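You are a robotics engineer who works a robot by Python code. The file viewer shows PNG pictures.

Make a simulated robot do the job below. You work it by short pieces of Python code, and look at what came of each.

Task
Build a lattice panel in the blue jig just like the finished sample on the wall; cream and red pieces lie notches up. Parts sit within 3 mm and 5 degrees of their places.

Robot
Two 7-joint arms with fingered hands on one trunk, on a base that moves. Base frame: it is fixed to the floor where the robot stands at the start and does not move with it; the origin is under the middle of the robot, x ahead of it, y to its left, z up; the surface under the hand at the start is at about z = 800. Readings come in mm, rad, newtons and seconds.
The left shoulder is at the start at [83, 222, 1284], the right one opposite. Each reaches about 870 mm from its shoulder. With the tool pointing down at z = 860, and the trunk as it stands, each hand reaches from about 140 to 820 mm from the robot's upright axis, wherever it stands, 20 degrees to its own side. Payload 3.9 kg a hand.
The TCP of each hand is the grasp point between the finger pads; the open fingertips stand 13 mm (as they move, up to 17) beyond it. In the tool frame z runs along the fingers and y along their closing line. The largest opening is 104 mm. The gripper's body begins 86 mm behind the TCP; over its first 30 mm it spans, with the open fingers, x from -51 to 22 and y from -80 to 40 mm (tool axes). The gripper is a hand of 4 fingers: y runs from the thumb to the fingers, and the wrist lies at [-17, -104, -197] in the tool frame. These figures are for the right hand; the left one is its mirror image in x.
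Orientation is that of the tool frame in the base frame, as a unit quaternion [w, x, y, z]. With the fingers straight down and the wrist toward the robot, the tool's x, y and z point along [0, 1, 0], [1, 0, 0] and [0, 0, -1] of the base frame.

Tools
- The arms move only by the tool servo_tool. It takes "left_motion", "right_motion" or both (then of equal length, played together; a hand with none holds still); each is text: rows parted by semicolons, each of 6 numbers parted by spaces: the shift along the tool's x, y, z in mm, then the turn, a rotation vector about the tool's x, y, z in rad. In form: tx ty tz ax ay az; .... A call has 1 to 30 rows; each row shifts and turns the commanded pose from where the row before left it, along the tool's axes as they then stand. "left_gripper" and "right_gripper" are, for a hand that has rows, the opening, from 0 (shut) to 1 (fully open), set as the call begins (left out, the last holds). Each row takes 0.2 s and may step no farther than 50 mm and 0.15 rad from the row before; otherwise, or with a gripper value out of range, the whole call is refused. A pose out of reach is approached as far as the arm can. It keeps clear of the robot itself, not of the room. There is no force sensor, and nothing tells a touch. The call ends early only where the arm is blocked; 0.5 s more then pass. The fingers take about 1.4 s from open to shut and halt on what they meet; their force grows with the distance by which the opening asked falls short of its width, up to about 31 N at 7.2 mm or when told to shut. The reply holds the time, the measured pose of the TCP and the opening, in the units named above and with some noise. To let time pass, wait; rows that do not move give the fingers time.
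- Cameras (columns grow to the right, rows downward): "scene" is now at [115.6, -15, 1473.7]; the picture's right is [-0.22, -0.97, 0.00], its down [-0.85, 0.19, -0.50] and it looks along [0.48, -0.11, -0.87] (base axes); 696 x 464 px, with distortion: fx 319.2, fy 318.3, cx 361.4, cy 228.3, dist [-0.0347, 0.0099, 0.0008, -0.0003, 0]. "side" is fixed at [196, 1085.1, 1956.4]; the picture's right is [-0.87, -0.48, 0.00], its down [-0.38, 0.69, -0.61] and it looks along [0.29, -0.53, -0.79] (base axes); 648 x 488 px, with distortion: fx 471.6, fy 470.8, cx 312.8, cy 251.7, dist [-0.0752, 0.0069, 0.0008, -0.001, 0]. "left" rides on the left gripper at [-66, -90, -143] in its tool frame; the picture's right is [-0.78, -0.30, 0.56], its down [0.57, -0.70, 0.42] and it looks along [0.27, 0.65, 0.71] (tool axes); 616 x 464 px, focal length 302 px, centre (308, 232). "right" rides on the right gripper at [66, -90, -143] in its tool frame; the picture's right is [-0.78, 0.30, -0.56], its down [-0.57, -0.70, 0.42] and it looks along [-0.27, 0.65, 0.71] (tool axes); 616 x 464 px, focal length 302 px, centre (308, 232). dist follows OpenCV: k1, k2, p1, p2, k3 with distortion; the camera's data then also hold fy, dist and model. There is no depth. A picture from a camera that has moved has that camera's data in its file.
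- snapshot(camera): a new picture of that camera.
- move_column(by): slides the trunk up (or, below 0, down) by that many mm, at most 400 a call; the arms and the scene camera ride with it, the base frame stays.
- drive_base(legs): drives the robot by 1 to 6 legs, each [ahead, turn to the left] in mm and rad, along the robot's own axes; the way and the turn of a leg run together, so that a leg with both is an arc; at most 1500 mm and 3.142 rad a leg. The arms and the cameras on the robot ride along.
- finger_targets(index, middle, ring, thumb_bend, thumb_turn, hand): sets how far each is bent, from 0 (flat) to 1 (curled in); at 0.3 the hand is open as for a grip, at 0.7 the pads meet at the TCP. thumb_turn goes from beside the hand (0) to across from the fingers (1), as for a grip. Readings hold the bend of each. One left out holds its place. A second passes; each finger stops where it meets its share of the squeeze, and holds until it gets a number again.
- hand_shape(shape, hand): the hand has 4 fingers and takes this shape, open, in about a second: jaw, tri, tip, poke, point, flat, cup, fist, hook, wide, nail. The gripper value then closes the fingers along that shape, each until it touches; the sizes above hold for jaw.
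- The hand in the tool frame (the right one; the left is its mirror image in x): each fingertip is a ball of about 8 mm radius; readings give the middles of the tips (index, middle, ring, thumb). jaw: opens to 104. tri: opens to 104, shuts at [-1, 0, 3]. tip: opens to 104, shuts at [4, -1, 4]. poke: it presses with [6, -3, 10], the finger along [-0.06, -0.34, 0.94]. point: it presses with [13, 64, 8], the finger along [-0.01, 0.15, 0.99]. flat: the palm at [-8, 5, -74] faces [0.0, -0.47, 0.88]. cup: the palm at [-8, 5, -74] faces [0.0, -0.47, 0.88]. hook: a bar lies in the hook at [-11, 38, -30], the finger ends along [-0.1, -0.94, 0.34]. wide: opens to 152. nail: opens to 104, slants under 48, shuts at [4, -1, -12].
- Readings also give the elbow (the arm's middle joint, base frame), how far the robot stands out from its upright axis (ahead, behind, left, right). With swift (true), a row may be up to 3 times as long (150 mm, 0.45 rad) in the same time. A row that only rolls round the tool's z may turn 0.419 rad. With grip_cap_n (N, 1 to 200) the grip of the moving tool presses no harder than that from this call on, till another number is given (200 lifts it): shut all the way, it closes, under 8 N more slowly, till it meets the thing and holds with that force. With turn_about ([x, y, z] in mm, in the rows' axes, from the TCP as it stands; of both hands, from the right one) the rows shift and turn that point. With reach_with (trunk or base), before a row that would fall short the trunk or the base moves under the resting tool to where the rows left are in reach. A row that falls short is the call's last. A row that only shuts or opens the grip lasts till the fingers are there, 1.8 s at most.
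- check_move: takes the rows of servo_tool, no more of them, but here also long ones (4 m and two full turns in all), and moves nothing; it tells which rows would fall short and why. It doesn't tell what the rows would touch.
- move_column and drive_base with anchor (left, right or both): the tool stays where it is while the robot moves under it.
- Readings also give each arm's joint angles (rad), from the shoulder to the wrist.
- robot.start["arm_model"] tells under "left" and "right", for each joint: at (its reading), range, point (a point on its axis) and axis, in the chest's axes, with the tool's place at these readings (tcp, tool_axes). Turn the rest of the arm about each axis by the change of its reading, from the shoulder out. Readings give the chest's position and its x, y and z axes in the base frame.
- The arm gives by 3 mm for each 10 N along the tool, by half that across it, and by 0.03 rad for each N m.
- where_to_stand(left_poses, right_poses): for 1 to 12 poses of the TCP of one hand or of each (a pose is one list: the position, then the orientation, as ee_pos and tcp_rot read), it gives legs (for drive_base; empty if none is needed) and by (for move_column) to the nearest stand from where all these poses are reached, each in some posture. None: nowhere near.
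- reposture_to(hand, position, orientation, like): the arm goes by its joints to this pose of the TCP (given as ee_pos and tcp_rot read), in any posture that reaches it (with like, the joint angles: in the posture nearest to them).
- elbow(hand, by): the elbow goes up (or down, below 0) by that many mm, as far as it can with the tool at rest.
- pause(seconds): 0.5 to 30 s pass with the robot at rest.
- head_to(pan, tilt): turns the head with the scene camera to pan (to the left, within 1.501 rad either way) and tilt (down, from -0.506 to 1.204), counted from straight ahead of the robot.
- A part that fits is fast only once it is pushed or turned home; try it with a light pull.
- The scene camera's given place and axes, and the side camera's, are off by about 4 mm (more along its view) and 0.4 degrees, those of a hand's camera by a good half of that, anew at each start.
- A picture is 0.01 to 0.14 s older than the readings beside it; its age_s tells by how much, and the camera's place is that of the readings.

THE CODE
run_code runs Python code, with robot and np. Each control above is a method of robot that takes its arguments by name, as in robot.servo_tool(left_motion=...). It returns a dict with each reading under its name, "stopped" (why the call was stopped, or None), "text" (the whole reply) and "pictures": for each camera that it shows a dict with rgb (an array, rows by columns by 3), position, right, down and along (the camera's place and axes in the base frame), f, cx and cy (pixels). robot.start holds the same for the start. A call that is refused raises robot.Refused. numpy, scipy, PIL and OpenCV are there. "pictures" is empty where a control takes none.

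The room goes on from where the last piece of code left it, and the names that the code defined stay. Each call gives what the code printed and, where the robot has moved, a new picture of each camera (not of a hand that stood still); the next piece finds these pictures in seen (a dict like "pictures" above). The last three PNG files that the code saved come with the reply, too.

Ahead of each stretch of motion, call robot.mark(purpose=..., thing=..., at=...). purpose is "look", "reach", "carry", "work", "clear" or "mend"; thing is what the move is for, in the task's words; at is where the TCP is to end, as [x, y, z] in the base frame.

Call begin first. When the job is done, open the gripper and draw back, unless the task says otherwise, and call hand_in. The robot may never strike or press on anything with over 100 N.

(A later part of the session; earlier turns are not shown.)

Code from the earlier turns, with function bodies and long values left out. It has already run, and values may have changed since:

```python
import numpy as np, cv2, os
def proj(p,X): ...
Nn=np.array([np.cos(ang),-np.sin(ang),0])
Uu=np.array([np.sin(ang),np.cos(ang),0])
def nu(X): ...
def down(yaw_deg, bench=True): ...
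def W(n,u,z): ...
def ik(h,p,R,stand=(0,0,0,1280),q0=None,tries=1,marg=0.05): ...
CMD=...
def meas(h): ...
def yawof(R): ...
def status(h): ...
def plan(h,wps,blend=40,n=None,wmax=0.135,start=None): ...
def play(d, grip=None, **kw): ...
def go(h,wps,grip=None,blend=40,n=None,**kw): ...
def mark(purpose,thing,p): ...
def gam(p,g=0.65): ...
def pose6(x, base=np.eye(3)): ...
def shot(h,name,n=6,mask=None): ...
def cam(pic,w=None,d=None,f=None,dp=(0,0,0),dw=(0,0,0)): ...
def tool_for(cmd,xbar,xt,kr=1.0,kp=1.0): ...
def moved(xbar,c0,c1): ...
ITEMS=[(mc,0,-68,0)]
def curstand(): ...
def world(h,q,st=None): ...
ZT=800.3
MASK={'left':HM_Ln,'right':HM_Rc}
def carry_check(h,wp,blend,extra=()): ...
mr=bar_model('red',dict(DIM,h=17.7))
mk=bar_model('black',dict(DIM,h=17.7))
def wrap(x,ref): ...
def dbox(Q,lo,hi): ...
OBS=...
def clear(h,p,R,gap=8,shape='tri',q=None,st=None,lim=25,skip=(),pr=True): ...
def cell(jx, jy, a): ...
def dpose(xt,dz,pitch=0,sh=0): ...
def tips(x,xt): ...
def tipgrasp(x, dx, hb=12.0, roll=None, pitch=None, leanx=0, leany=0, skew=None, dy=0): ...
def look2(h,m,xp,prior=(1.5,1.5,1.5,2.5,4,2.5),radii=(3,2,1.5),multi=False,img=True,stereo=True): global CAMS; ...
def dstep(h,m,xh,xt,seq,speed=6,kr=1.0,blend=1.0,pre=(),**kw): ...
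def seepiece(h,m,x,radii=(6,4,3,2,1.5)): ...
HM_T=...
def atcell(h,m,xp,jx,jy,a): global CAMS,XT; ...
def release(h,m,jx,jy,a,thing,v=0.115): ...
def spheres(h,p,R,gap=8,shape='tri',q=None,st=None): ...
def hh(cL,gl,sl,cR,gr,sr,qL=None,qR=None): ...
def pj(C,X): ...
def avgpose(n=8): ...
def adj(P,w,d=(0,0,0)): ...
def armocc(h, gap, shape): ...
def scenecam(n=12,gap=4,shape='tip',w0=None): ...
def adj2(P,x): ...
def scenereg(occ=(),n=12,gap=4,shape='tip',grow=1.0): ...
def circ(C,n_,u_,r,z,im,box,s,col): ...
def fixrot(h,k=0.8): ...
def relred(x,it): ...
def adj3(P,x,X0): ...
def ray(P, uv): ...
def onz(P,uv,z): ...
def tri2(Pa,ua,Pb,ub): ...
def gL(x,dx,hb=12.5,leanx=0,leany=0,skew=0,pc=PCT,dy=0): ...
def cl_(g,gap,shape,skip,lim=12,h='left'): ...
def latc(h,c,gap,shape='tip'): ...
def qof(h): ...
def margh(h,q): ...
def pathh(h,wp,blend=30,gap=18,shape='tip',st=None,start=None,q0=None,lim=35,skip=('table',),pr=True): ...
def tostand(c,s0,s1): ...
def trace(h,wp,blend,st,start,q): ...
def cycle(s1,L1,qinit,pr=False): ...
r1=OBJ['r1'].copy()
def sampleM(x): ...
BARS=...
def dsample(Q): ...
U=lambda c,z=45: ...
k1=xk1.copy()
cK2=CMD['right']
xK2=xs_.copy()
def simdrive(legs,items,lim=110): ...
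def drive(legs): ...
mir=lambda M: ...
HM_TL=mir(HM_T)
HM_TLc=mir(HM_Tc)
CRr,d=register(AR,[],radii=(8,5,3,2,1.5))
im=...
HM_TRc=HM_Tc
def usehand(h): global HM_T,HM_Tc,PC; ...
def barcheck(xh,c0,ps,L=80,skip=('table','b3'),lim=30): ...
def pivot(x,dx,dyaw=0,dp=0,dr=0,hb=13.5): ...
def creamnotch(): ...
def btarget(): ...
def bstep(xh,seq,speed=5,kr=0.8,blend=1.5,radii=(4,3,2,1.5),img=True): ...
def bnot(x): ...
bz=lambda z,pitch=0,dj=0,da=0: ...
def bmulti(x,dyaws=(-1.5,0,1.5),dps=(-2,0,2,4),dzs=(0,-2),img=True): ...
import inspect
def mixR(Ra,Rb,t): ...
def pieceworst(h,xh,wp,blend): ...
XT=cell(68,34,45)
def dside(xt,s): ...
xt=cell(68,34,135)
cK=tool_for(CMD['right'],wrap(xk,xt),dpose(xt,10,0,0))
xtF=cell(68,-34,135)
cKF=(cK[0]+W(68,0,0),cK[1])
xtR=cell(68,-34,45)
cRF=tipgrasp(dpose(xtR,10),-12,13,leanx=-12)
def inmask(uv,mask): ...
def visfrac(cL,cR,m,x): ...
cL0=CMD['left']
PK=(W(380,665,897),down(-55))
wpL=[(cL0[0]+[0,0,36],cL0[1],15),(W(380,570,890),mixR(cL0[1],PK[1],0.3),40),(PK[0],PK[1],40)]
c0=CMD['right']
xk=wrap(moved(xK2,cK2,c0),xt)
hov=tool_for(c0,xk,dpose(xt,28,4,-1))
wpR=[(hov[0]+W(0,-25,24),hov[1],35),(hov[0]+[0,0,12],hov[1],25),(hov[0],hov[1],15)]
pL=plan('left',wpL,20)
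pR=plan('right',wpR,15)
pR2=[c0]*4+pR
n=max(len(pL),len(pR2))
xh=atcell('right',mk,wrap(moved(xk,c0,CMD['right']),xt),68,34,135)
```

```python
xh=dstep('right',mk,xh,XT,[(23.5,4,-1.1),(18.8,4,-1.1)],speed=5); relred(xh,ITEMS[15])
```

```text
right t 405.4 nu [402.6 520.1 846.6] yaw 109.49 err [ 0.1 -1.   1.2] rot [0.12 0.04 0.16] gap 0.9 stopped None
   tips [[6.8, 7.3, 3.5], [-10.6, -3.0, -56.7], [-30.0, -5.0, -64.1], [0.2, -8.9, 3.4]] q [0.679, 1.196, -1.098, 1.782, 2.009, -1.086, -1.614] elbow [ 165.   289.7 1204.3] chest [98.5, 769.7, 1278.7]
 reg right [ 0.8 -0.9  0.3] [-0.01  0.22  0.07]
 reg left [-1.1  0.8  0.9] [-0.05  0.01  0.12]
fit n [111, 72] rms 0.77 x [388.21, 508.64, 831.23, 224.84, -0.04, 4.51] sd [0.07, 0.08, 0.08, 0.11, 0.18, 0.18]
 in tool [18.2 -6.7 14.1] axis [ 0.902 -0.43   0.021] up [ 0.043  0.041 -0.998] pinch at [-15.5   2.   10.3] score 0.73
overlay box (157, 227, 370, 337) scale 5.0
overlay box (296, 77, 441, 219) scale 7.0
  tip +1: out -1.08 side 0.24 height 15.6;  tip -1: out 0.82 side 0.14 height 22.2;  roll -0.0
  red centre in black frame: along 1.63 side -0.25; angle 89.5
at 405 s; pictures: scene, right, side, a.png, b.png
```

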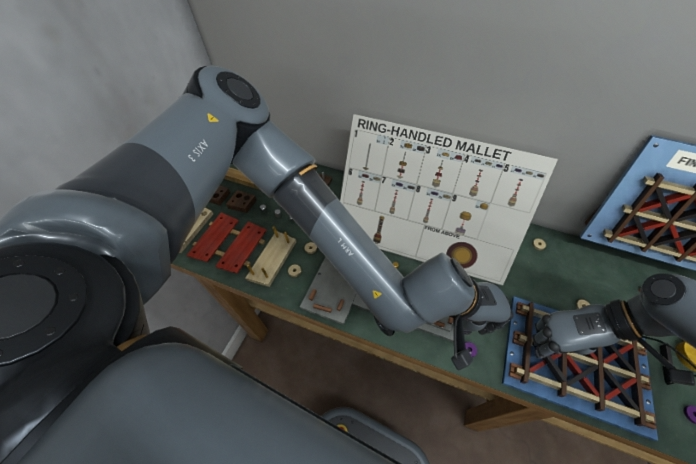

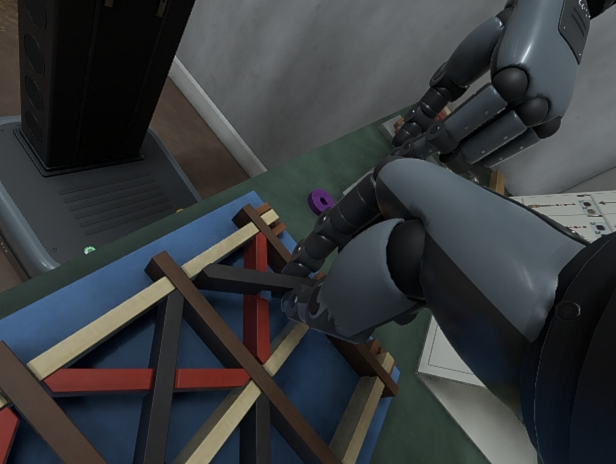

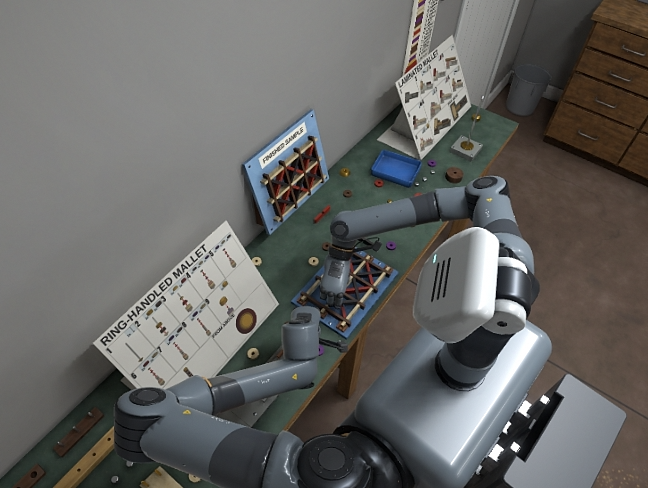

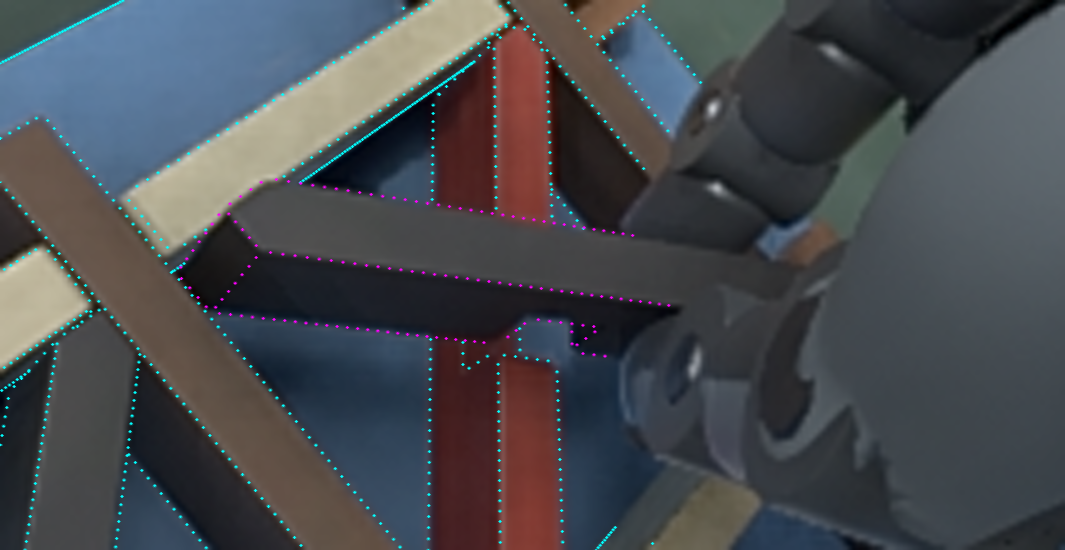

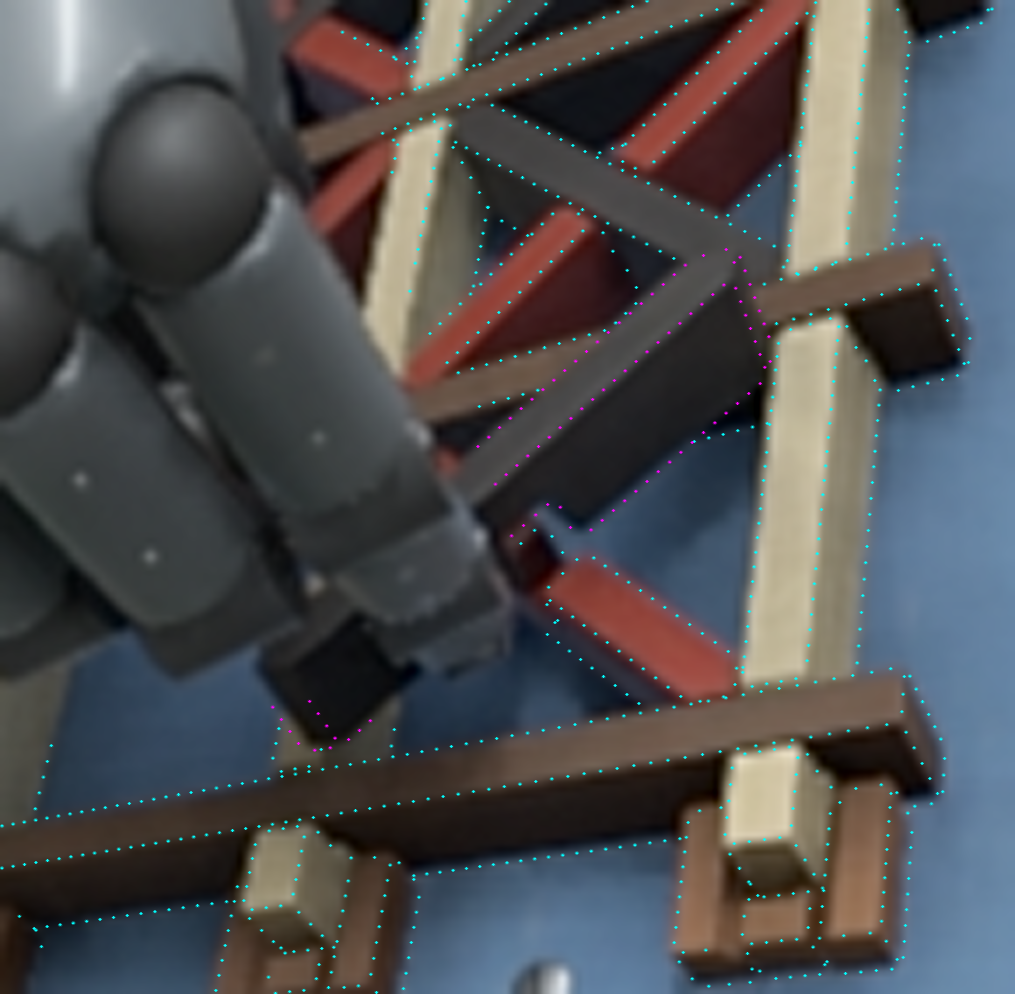

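```python
xh=dstep('right',mk,xh,XT,[(18.6,4,0.3),(15,0,0.2),(10.5,0,0)],speed=3); relred(xh,ITEMS[15])
```

```text
right t 406.7 nu [403.2 521.5 835.6] yaw 109.38 err [0.7 0.2 0.2] rot [0.33 0.13 0.34] gap 0.9 stopped None
   tips [[6.8, 7.3, 3.5], [-10.6, -3.0, -56.7], [-30.0, -5.0, -64.1], [0.2, -8.9, 3.4]] q [0.731, 1.152, -1.159, 1.742, 1.979, -1.112, -1.552] elbow [ 181.6  297.5 1203.5] chest [99.2, 769.0, 1278.4]
 reg right [ 0.6 -1.1  0.2] [-0.    0.23  0.04]
 reg left [-1.   0.9  0.9] [-0.05  0.01  0.12]
fit n [87, 55] rms 0.66 x [387.34, 508.29, 821.68, 225.02, 0.24, -0.33] sd [0.11, 0.1, 0.1, 0.15, 0.29, 0.25]
 in tool [18.2 -6.8 14.3] axis [ 0.901 -0.433  0.014] up [ 0.039  0.051 -0.998] pinch at [-15.5   2.1  10.6] score 0.72
overlay box (157, 227, 370, 337) scale 5.0
overlay box (303, 82, 444, 225) scale 7.0
  tip +1: out -0.09 side 0.03 height 9.6;  tip -1: out 0.08 side -0.35 height 9.1;  roll 0.2
  red centre in black frame: along -0.78 side 0.06; angle 89.7
at 407 s; pictures: scene, right, side, a.png, b.png
```

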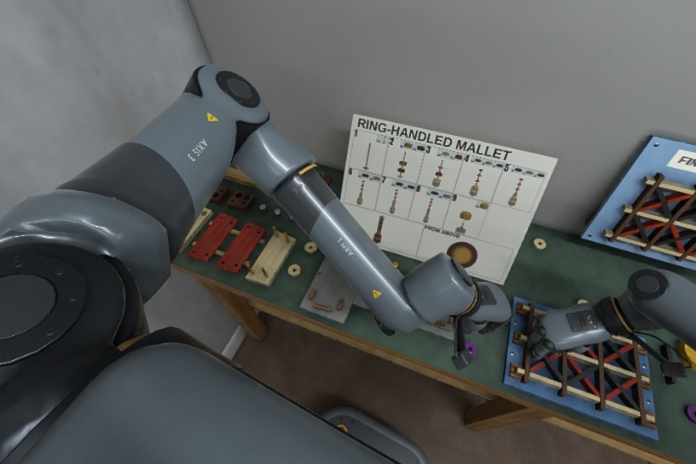

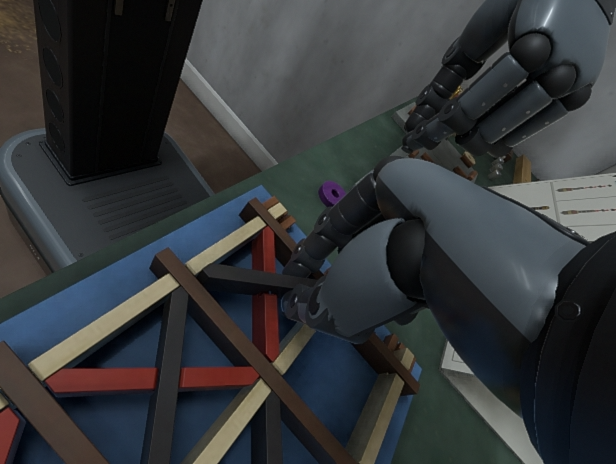

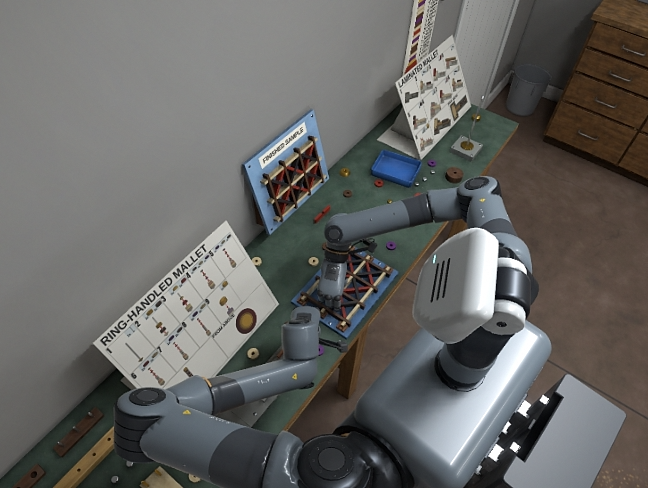

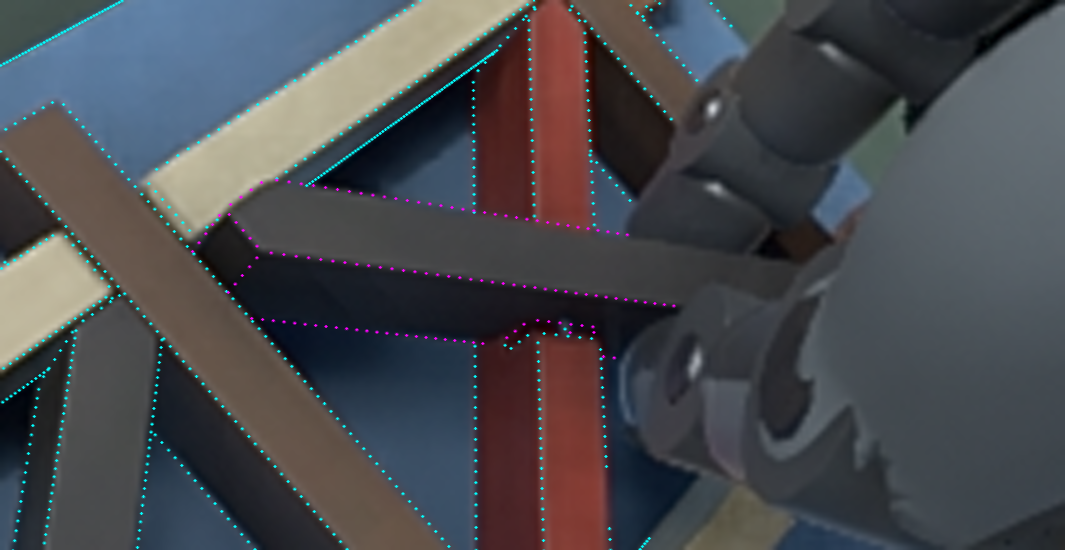

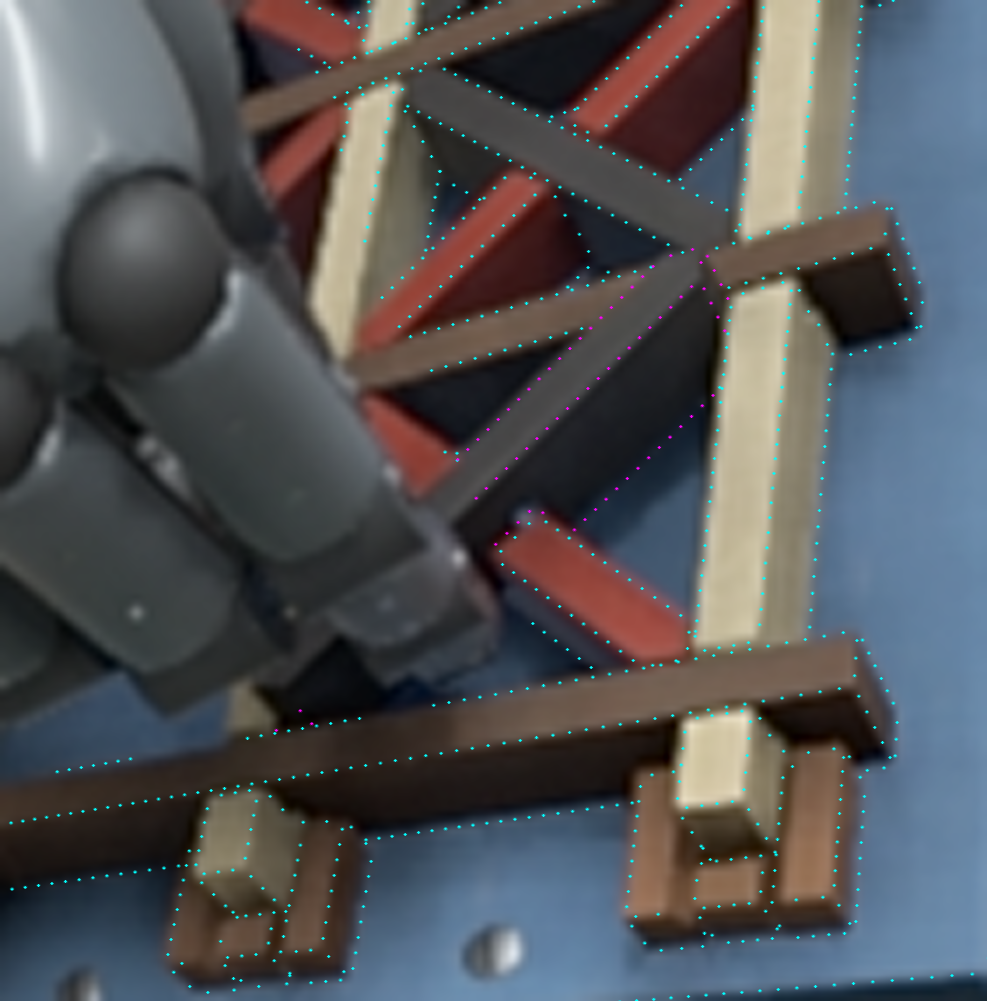

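```python
c0=CMD['right']; c1=(c0[0]+[0,0,-3.3],c0[1]); go('right',[(c1[0],c1[1],2)],blend=1)
xh=look2('right',mk,moved(xh,c0,c1)); tips(xh,XT); relred(xh,ITEMS[15])
```

```text
right t 407.4 nu [402.8 521.1 831.8] yaw 109.27 err [ 0.4 -0.3 -0.3] rot [0.34 0.02 0.23] gap 0.9 stopped None
   tips [[6.8, 7.3, 3.5], [-10.6, -3.0, -56.7], [-30.0, -5.0, -64.1], [0.2, -8.9, 3.4]] q [0.728, 1.147, -1.161, 1.731, 1.977, -1.11, -1.555] elbow [ 183.8  301.2 1200.8] chest [99.2, 768.9, 1278.4]
 reg right [ 1.2 -1.   0.5] [0.04 0.3  0.04]
 reg left [-1.   0.8  0.8] [-0.05  0.01  0.12]
fit n [82, 53] rms 0.63 x [387.69, 507.59, 818.79, -135.17, 1.28, -0.33] sd [0.14, 0.12, 0.12, 0.16, 0.39, 0.29]
 in tool [18.5 -7.1 14.2] axis [ 0.903 -0.43   0.013] up [ 0.046  0.066 -0.997] pinch at [-15.9   2.   10.5] score 0.76
overlay box (156, 227, 370, 338) scale 5.0
overlay box (304, 84, 445, 226) scale 7.0
  tip +1: out 0.16 side 0.62 height 6.7;  tip -1: out -0.16 side 0.53 height 6.2;  roll 1.3
  red centre in black frame: along -1.01 side -0.78; angle 89.5
at 407 s; pictures: scene, right, side, a.png, b.png
```

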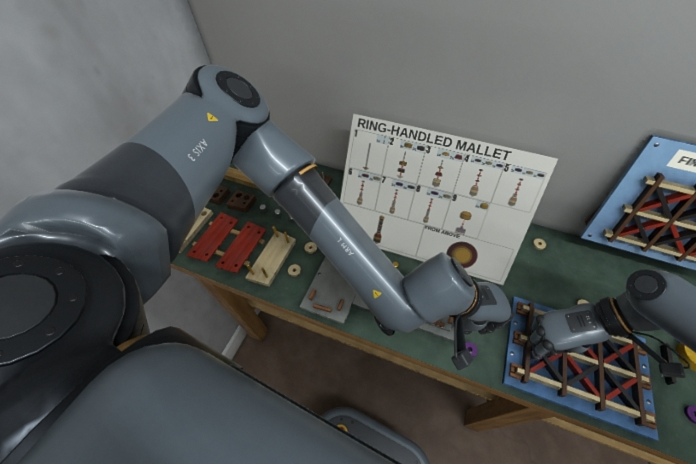

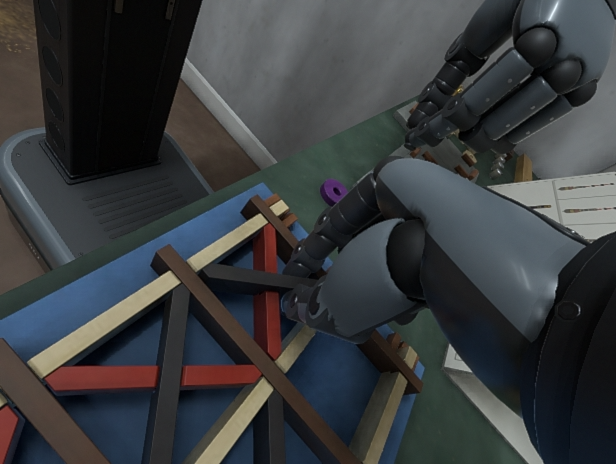

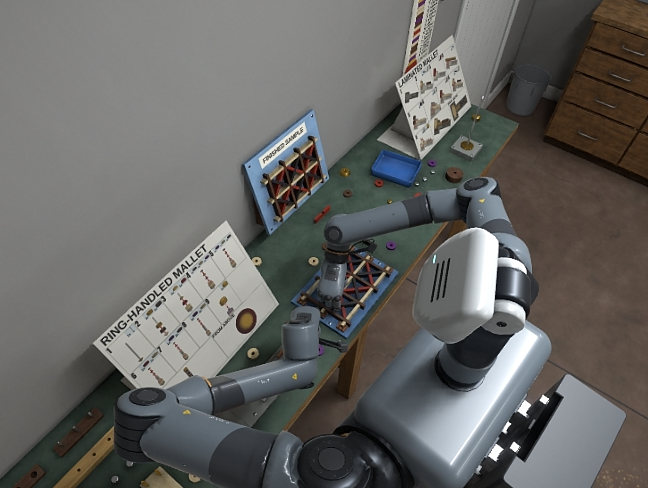

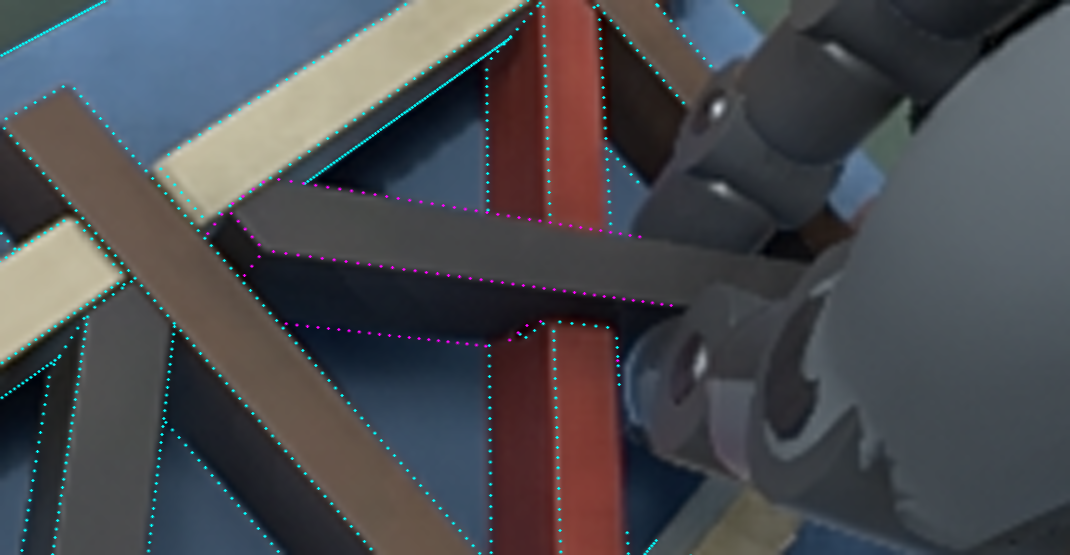

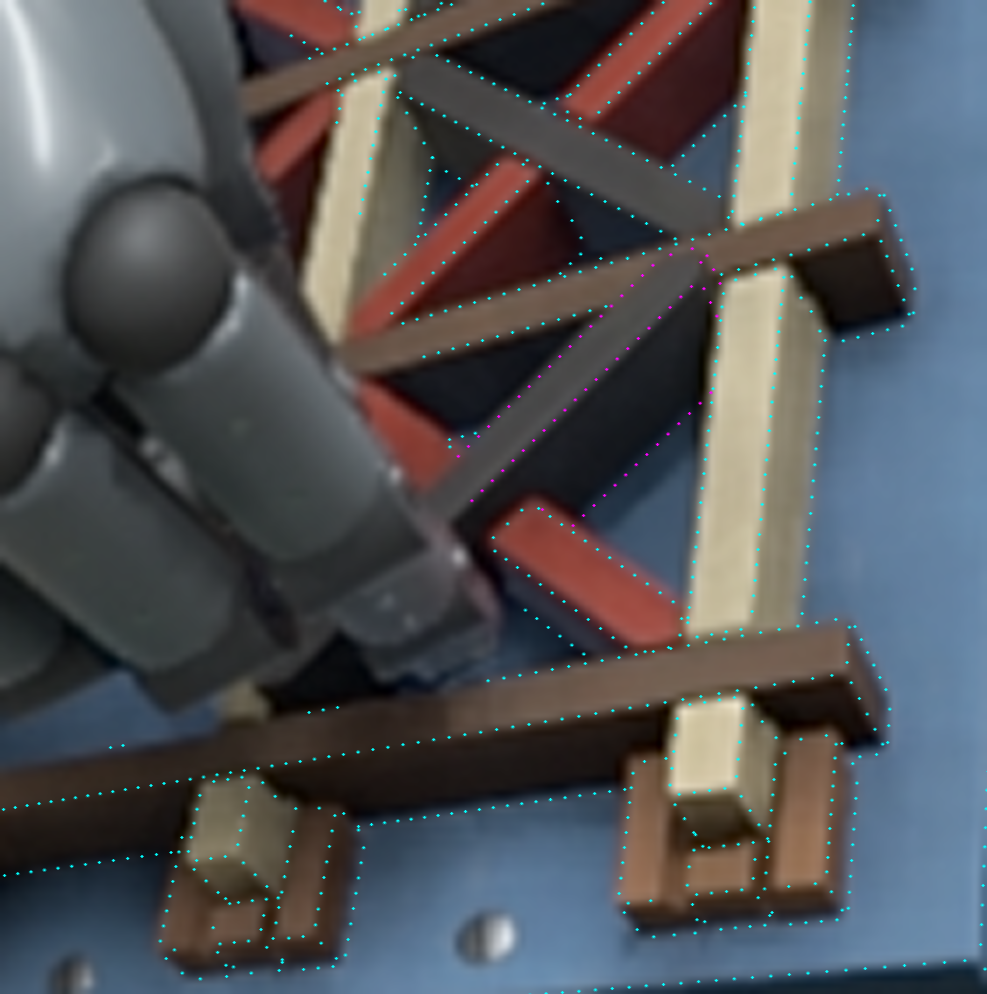

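```python
x=release('right',mk,68,34,135,'black piece',v=0.105)
```

```text
right t 408.6 nu [402.7 520.9 832. ] yaw 109.27 err [ 0.3 -0.4 -0.1] rot [0.34 0.02 0.23] gap 9.1 stopped None
   tips [[8.8, 11.6, 3.8], [-11.3, -4.2, -53.8], [-29.5, -5.9, -60.3], [0.1, -14.0, 3.7]] q [0.728, 1.147, -1.161, 1.733, 1.977, -1.11, -1.555] elbow [ 183.8  301.2 1200.8] chest [99.2, 768.9, 1278.4]
 reg right [ 1.2 -1.3  0.4] [0.01 0.3  0.05]
 reg left [-1.   0.6  1.2] [-0.02  0.02  0.12]
fit n [99, 46] rms 0.67 x [387.17, 507.76, 812.76, 223.61, 0.41, 0.25] sd [0.14, 0.11, 0.11, 0.15, 0.28, 0.3]
 in tool [18.6 -6.8 20.2] axis [ 0.911 -0.412  0.024] up [ 0.048  0.047 -0.998] pinch at [-16.1   2.2  16.4] score 0.84
overlay box (153, 230, 364, 340) scale 5.0
overlay box (307, 89, 448, 229) scale 7.0
  tip +1: out 0.40 side -0.75 height 0.3;  tip -1: out -0.42 side 0.93 height 0.6;  roll 0.4
at 409 s; pictures: scene, right, side, a.png, b.png
```

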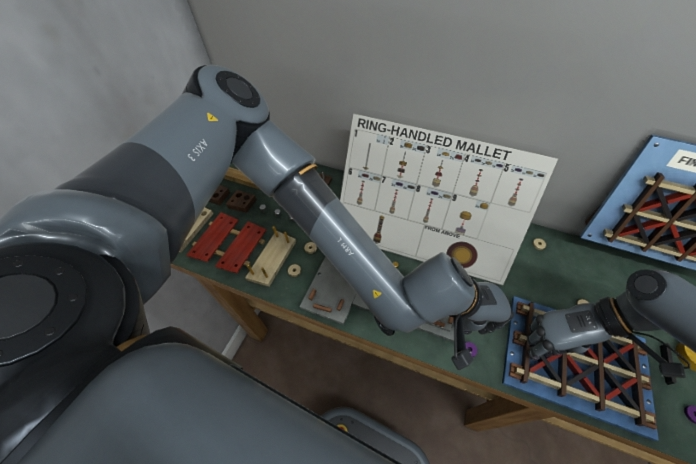

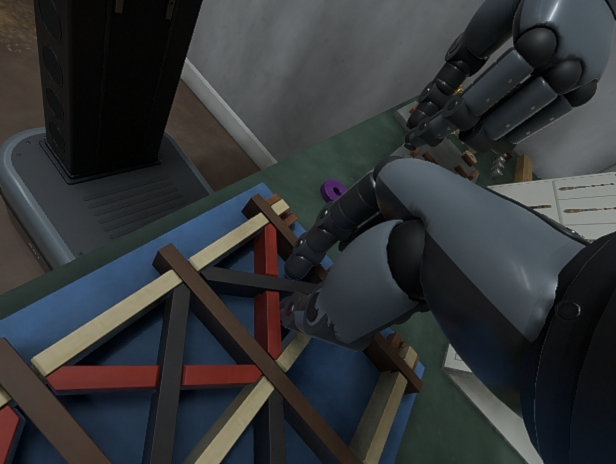

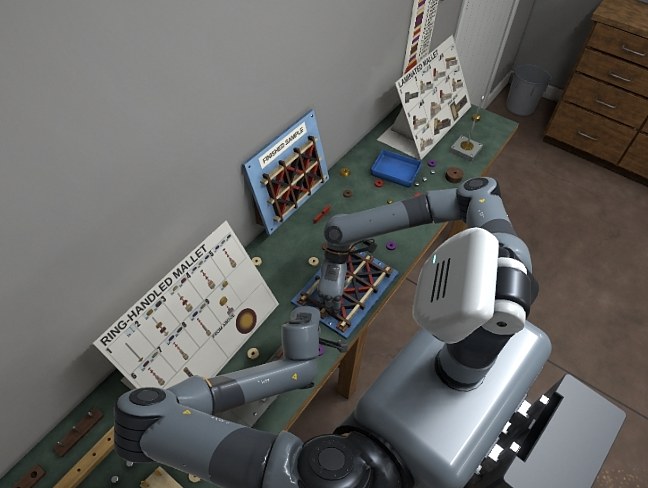

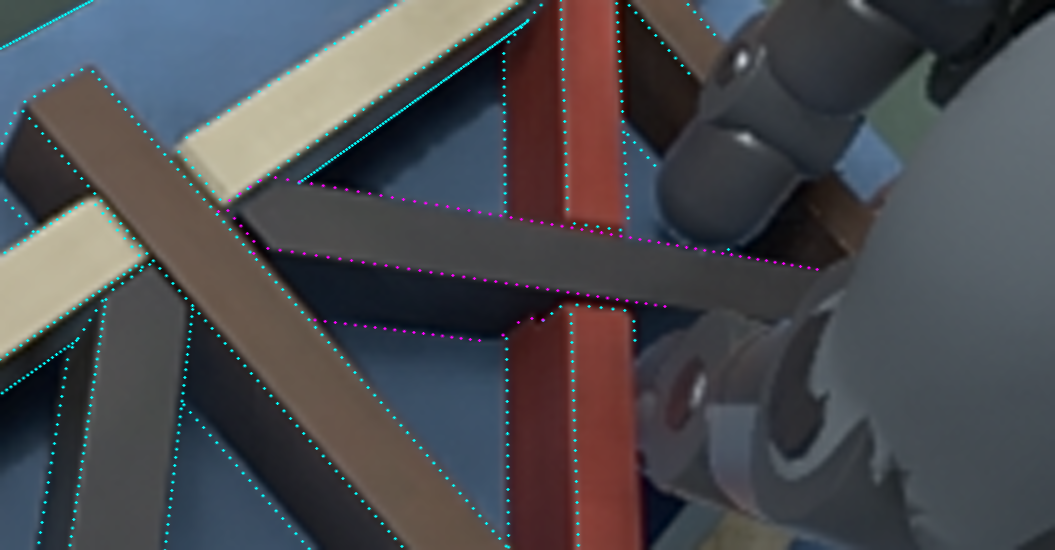

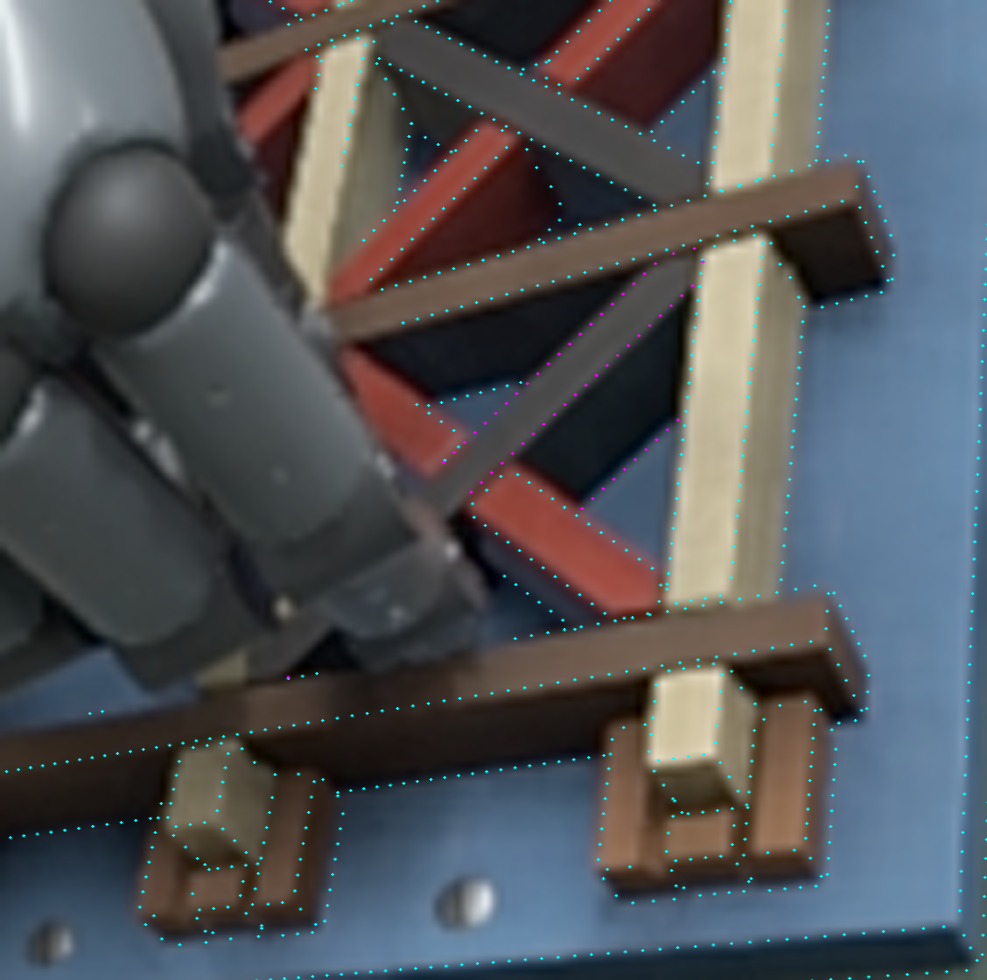

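```python
ITEMS.append((mk,67.8,33.9,134.2)); print(len(ITEMS), r1, k1)
gr1=tipgrasp(r1,-12,13,leanx=-12); print(nu(gr1[0]),yawof(gr1[1]),cl_(gr1,16,'tip',('table',),lim=40,h='right'))
c0=CMD['right']
hv=(gr1[0]+W(-15,0,25),gr1[1])
wp=[(c0[0]+[0,0,38],c0[1],15),(W(440,440,888),mixR(c0[1],gr1[1],0.3),45),(W(560,285,880),gr1[1],45),(hv[0],hv[1],20)]
q=pathh('right',wp,blend=30,gap=16,lim=45); print(carry_check('right',wp,30,[gr1]))
ps=plan('right',wp,30); q=qof('right'); st=curstand()
for p,R in ps:
    e,q=ik('right',p,R,st,q0=q); print(nu(p).round(),round(yawof(R)),np.round(q,2),round(margh('right',q).min(),2),nu(world('right',q,st)[2][3]).round(),hh(CMD['left'],11,'tip',(p,R),16,'tip',qof('left'),q))
```

```text
17 [641.98291623 252.94754912 800.3         88.7696833    0.
   0.        ] [478.68280286 266.1127004  800.3        179.48287843   0.
   0.        ]
[640.6 236.9 816.5] -26.71863315186916 {'sample': (7.0, 'index')}
   25 rows q [ 0.42  0.87 -0.63  1.13  0.4  -0.51  0.97] marg 0.64 dq 0.72 e 0.3 |q6|min 0.07 elbow [ 157.  335. 1110.] {'sample': (17.6, 'index')}
25 every row is in reach
True
[402. 521. 839.] 109 [ 0.73  1.16 -1.16  1.75  1.98 -1.11 -1.54] 0.76 [ 182.  297. 1202.] (63.9, 'index', 'middle')
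[402. 521. 854.] 109 [ 0.75  1.19 -1.15  1.79  1.99 -1.12 -1.52] 0.72 [ 180.  293. 1210.] (61.2, 'index', 'middle')
[407. 512. 871.] 105 [ 0.74  1.25 -1.12  1.82  2.03 -1.09 -1.47] 0.69 [ 170.  285. 1223.] (68.9, 'index', 'middle')
[414. 497. 875.] 97 [ 0.71  1.3  -1.09  1.82  2.06 -1.03 -1.43] 0.69 [ 158.  279. 1230.] (86.7, 'index', 'middle')
[420. 482. 879.] 90 [ 0.68  1.35 -1.07  1.83  2.1  -0.95 -1.39] 0.69 [ 146.  274. 1237.] (102.3, 'index', 'index')
[427. 468. 882.] 82 [ 0.66  1.39 -1.05  1.83  2.13 -0.88 -1.34] 0.69 [ 136.  269. 1245.] (117.9, 'index', 'index')
[434. 453. 885.] 75 [ 0.63  1.43 -1.04  1.83  2.16 -0.8  -1.29] 0.68 [ 127.  266. 1252.] (134.1, 'index', 'index')
[442. 439. 886.] 68 [ 0.61  1.46 -1.04  1.83  2.18 -0.72 -1.23] 0.68 [ 119.  264. 1257.] (150.5, 'index', 'index')
[451. 426. 887.] 60 [ 0.6   1.49 -1.04  1.83  2.18 -0.63 -1.15] 0.68 [ 114.  262. 1262.] (167.1, 'index', 'index')
[460. 414. 887.] 53 [ 0.59  1.51 -1.05  1.84  2.17 -0.54 -1.06] 0.68 [ 110.  261. 1266.] (183.9, 'index', 'index')
[470. 402. 886.] 45 [ 0.6   1.52 -1.09  1.84  2.14 -0.44 -0.94] 0.67 [ 108.  260. 1270.] (201.0, 'index', 'index')
[479. 390. 885.] 38 [ 0.63  1.54 -1.15  1.85  2.07 -0.33 -0.78] 0.66 [ 107.  260. 1275.] (218.5, 'index', 'index')
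[488. 378. 885.] 31 [ 0.71  1.56 -1.29  1.87  1.9  -0.21 -0.53] 0.64 [ 111.  261. 1283.] (230.0, 'index', 'cam')
[498. 366. 884.] 23 [ 0.69  1.55 -1.37  1.87  1.24 -0.07  0.19] 0.64 [ 107.  260. 1278.] (225.2, 'index', 'cam')
[507. 353. 884.] 16 [ 0.37  1.48 -1.01  1.83  0.88 -0.17  0.52] 0.69 [  85.  260. 1242.] (220.7, 'index', 'cam')
[516. 341. 883.] 8 [ 0.22  1.39 -0.82  1.79  0.7  -0.26  0.69] 0.72 [  72.  264. 1214.] (217.0, 'index', 'cam')
[526. 329. 882.] 1 [ 0.14  1.3  -0.69  1.76  0.58 -0.36  0.82] 0.75 [  66.  270. 1188.] (214.9, 'index', 'cam')
[535. 317. 882.] -7 [ 0.11  1.21 -0.61  1.73  0.47 -0.46  0.92] 0.79 [  64.  279. 1165.] (214.9, 'index', 'cam')
[545. 305. 881.] -14 [ 0.1   1.13 -0.55  1.69  0.38 -0.55  1.01] 0.83 [  66.  289. 1145.] (217.7, 'index', 'cam')
[558. 290. 878.] -22 [ 0.13  1.05 -0.52  1.62  0.31 -0.63  1.09] 0.89 [  76.  300. 1126.] (226.9, 'index', 'cam')
[576. 273. 870.] -26 [ 0.2   0.98 -0.53  1.51  0.28 -0.65  1.11] 1.01 [  95.  311. 1115.] (244.4, 'index', 'cam')
[591. 263. 862.] -27 [ 0.26  0.95 -0.55  1.41  0.31 -0.62  1.08] 1.1 [ 111.  316. 1112.] (254.2, 'index', 'fore')
[605. 252. 854.] -27 [ 0.32  0.92 -0.58  1.3   0.34 -0.58  1.04] 1.21 [ 128.  323. 1110.] (261.9, 'index', 'fore')
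[619. 242. 846.] -27 [ 0.39  0.89 -0.61  1.19  0.38 -0.53  1.  ] 1.15 [ 147.  330. 1110.] (265.9, 'cam', 'upper')
[626. 237. 842.] -27 [ 0.42  0.87 -0.63  1.13  0.4  -0.51  0.97] 1.09 [ 157.  335. 1110.] (263.5, 'cam', 'upper')
at 409 s; pictures: scene, side
```

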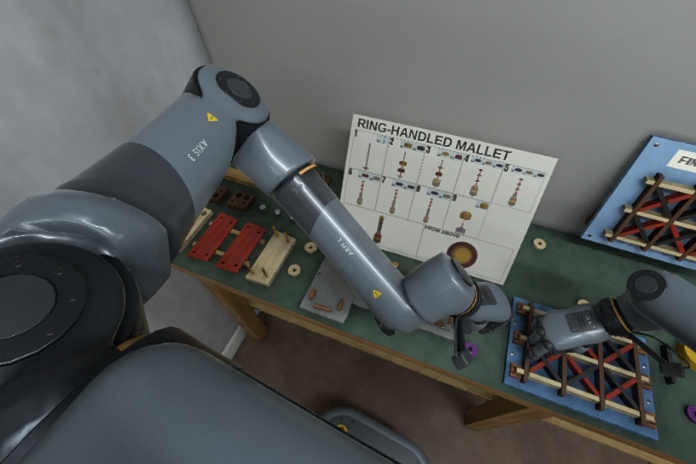

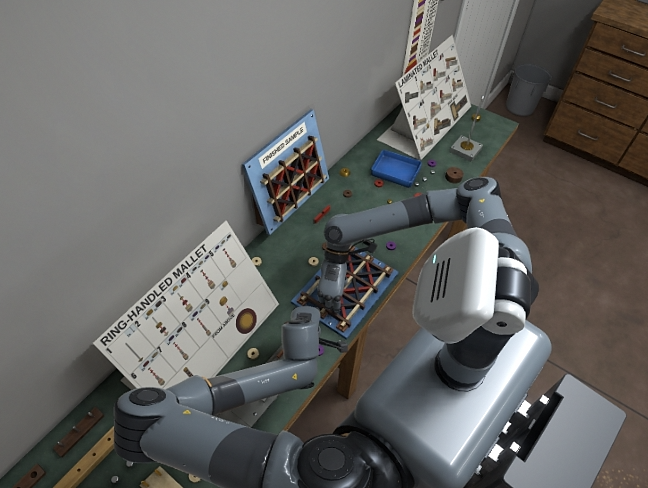

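```python
mark('clear','black piece',c0[0]+[0,0,38])
play({'right':ps[:3]})
mark('reach','red piece',gr1[0])
play({'right':ps[3:]},{'right':0.16}); status('right')
print({k:v for k,v in clear('right',*meas('right'),16,'tip',qof('right'),curstand(),skip=('table',),pr=False).items() if v[0]<60})
r1n=seepiece('right',mr,r1); print(r1n)
```

```text
right t 414.9 nu [623.5 236.  839.9] yaw -26.63 err [-2.2 -0.9 -1.6] rot [ 0.25 -0.05  0.13] gap 14.2 stopped None
   tips [[7.2, 15.4, 5.2], [-11.4, -3.6, -46.1], [-29.3, -6.7, -53.8], [0.0, -17.4, 3.1]] q [0.417, 0.867, -0.618, 1.133, 0.417, -0.513, 0.948] elbow [ 157.4  336.6 1106.7] chest [98.9, 769.7, 1276.8]
{'yellow': (56.6, 'thumb'), 'sample': (19.7, 'index')}
fit n [139] rms 0.52 x [643.09, 251.87, 800.05, 88.55] sd [0.14, 0.1, 0.22, 0.07]
overlay box (126, 204, 362, 353) scale 4.0
 moved [ 1.1 -1.1 -0.2 -0.2  0.   0. ]
 pinch at [-11.4  16.6  37.6]
[643.08540399 251.87205663 800.0545256   88.55376111   0.
   0.        ]
at 415 s; pictures: scene, right, side, a.png
```

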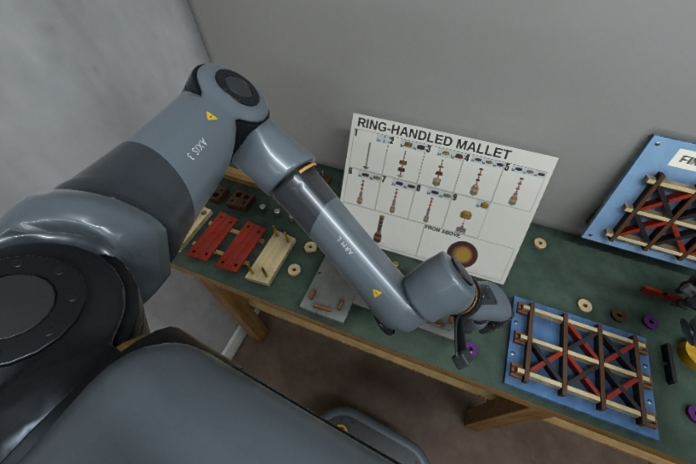

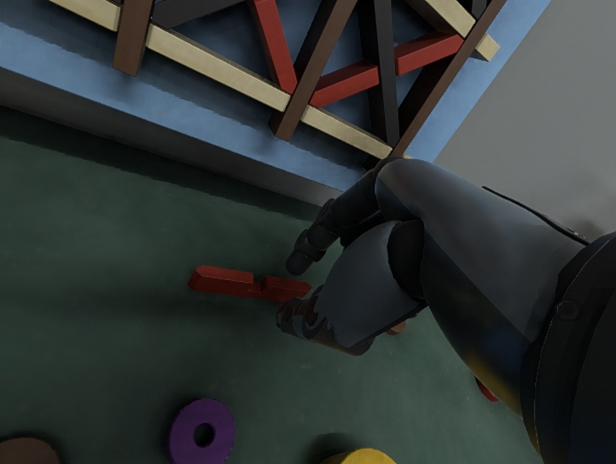

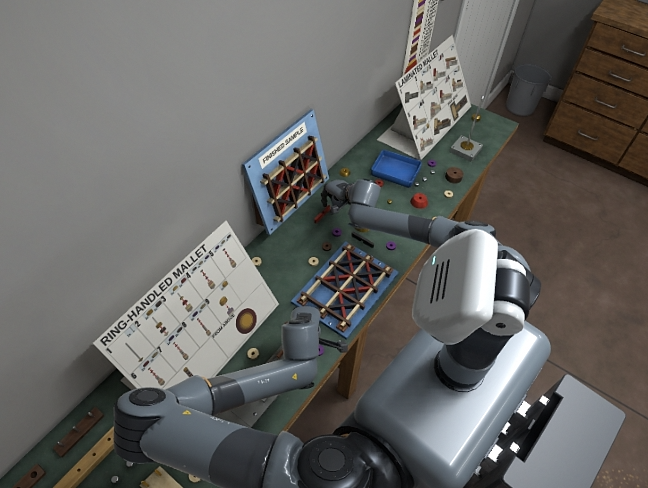

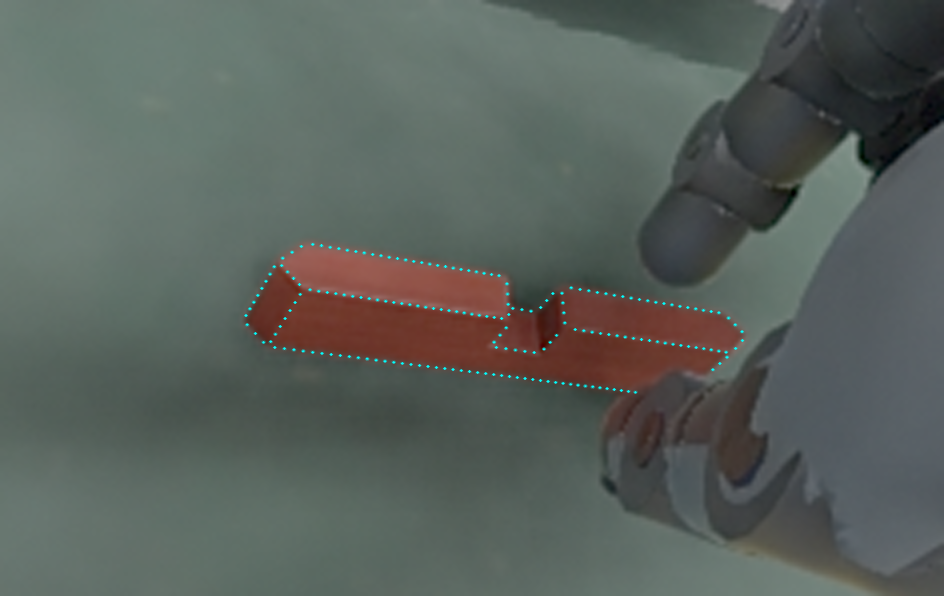

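```python
A=shot('right','chk',mask=HM_T); C=cam(A)
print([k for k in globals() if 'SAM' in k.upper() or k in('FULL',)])
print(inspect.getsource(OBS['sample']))
for lx in (-12,-14,-16):
    g=tipgrasp(r1n,-12,13,leanx=lx)
    print(lx,[ (dn,dz,cl_((g[0]+W(dn,0,dz),g[1]),14.2,'tip',('table',),lim=40,h='right').get('sample')) for dn,dz in((-8,20),(-3,17),(0,15),(0,8),(0,0))])
```

```text
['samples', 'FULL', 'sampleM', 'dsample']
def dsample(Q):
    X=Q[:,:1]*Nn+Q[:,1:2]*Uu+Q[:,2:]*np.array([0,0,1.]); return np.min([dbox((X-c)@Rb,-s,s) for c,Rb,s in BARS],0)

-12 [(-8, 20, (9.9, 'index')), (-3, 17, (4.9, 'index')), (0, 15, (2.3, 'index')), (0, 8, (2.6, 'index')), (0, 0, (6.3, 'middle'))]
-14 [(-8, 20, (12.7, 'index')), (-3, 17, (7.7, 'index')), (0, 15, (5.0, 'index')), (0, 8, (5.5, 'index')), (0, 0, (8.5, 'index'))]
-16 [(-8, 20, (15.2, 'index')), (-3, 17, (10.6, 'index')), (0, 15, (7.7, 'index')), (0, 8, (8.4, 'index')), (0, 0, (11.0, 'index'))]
at 415 s; pictures: none, as the robot has not moved
```

```python
def pcl(c,gap,x,h='right'):
    Q,r,N=spheres(h,*c,gap,'tip'); X=Q[:,:1]*Nn+Q[:,1:2]*Uu+Q[:,2:]*np.array([0,0,1.]); p,R=pose6(x)
    d=dbox((X-p)@R,np.array([-41,-4,0]),np.array([41,4,18]))-r
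    return {nm:round(float(d[N==nm].min()),1) for nm in('index','thumb')}, round(float((Q[:,2]-r).min()-ZT),1)
for lx in (-12,-14):
    g=tipgrasp(r1n,-12,13,leanx=lx); print('lean',lx)
    for dn,dz in((-16,24),(-11,18),(-7,14),(-5,11),(-3,8),(-2,5),(-1,3),(0,0)):
        c=(g[0]+W(dn,0,dz),g[1]); print('  ',dn,dz,cl_(c,14.2,'tip',('table',),lim=40,h='right').get('sample'),pcl(c,14.2,r1n))
    xt=cell(68,-34,45)
    for z in (14,12,10):
        c=tipgrasp(dpose(xt,z),-12,13,leanx=lx); print('   cell',z,latc('right',c,1),latc('right',c,11))
M=sampleM if not callable(sampleM) else None
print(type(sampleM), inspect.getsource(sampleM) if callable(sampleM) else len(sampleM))
```

```text
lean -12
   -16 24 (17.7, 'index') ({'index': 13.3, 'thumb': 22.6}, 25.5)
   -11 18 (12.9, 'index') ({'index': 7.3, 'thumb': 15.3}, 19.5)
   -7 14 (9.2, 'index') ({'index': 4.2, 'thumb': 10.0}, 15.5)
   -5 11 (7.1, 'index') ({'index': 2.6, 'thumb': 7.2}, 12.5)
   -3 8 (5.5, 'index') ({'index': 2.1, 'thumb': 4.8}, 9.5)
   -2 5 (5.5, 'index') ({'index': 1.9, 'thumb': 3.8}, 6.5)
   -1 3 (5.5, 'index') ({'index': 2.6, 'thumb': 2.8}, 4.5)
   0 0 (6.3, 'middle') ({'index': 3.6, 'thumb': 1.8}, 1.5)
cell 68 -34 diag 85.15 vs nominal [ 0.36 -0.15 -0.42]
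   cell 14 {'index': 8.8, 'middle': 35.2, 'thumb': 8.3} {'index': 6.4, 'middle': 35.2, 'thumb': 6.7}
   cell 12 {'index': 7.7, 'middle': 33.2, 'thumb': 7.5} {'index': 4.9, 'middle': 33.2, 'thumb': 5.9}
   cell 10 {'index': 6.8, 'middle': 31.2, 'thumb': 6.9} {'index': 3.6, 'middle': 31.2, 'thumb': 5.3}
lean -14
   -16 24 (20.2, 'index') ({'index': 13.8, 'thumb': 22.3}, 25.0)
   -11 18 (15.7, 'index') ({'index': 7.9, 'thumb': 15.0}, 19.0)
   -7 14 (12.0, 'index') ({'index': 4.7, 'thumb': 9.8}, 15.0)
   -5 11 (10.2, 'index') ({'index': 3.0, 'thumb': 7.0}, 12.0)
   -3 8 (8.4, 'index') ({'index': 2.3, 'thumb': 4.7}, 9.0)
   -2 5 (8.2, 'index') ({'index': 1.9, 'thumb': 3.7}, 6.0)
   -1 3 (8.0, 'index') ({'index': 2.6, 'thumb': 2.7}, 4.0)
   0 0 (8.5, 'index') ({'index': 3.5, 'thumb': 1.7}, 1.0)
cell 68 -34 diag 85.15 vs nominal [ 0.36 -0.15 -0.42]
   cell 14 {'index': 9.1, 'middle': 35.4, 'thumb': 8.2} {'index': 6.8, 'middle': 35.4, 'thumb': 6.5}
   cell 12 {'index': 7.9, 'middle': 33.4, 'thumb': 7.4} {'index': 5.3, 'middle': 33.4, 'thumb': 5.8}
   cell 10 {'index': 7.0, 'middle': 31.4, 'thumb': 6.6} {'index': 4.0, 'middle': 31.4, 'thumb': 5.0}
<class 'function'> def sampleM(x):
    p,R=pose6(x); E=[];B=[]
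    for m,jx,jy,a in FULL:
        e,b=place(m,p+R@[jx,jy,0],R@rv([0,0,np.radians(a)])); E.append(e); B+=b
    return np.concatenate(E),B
at 415 s; pictures: none, as the robot has not moved
```

```python
from PIL import Image, ImageDraw
im=Image.fromarray(gam(A['rgb'],0.6) if True else A['rgb']).resize((616*2,464*2),Image.BICUBIC); d=ImageDraw.Draw(im)
import itertools
for c,Rb,s in BARS:
    cs=np.array([c+Rb@(np.array(k)*s) for k in itertools.product((-1,1),repeat=3)])
    for i in range(8):
        for j in range(i):
            if bin(i^j).count('1')==1:
                P=np.linspace(cs[i],cs[j],30); P=P[(P-C['position'])@C['along']>20] if 'position' in C else P
                if len(P)==0: continue
                for u,v in proj(C,P): d.point((2*u+0.5,2*v+0.5),fill=(0,255,255))
im.crop((0,0,1232,600)).save('a.png')
```

```text
Traceback (most recent call last):
  File "code359", line 2, in <module>
    im=Image.fromarray(gam(A['rgb'],0.6) if True else A['rgb']).resize((616*2,464*2),Image.BICUBIC); d=ImageDraw.Draw(im)
                       ~~~^^^^^^^^^^^^^^
  File "code9", line 3, in gam
    def gam(p,g=0.65): return np.clip((p['f32']/255)**g*255*1.05,0,255).astype(np.uint8)
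                                       ~^^^^^^^
IndexError: only integers, slices (`:`), ellipsis (`...`), numpy.newaxis (`None`) and integer or boolean arrays are valid indices
at 415 s; pictures: none, as the robot has not moved
```

```python
im=Image.fromarray(gam(A,0.6)).resize((616*2,464*2),Image.BICUBIC); d=ImageDraw.Draw(im)
import itertools
for c,Rb,s in BARS:
    cs=np.array([c+Rb@(np.array(k)*s) for k in itertools.product((-1,1),repeat=3)])
    for i in range(8):
        for j in range(i):
            if bin(i^j).count('1')==1:
                P=np.linspace(cs[i],cs[j],40)
                for u,v in proj(C,P):
                    if abs(u)<2000 and abs(v)<2000: d.point((2*u+0.5,2*v+0.5),fill=(0,255,255))
im.crop((0,0,1232,600)).save('a.png')
```

```text
at 415 s; pictures: a.png
```

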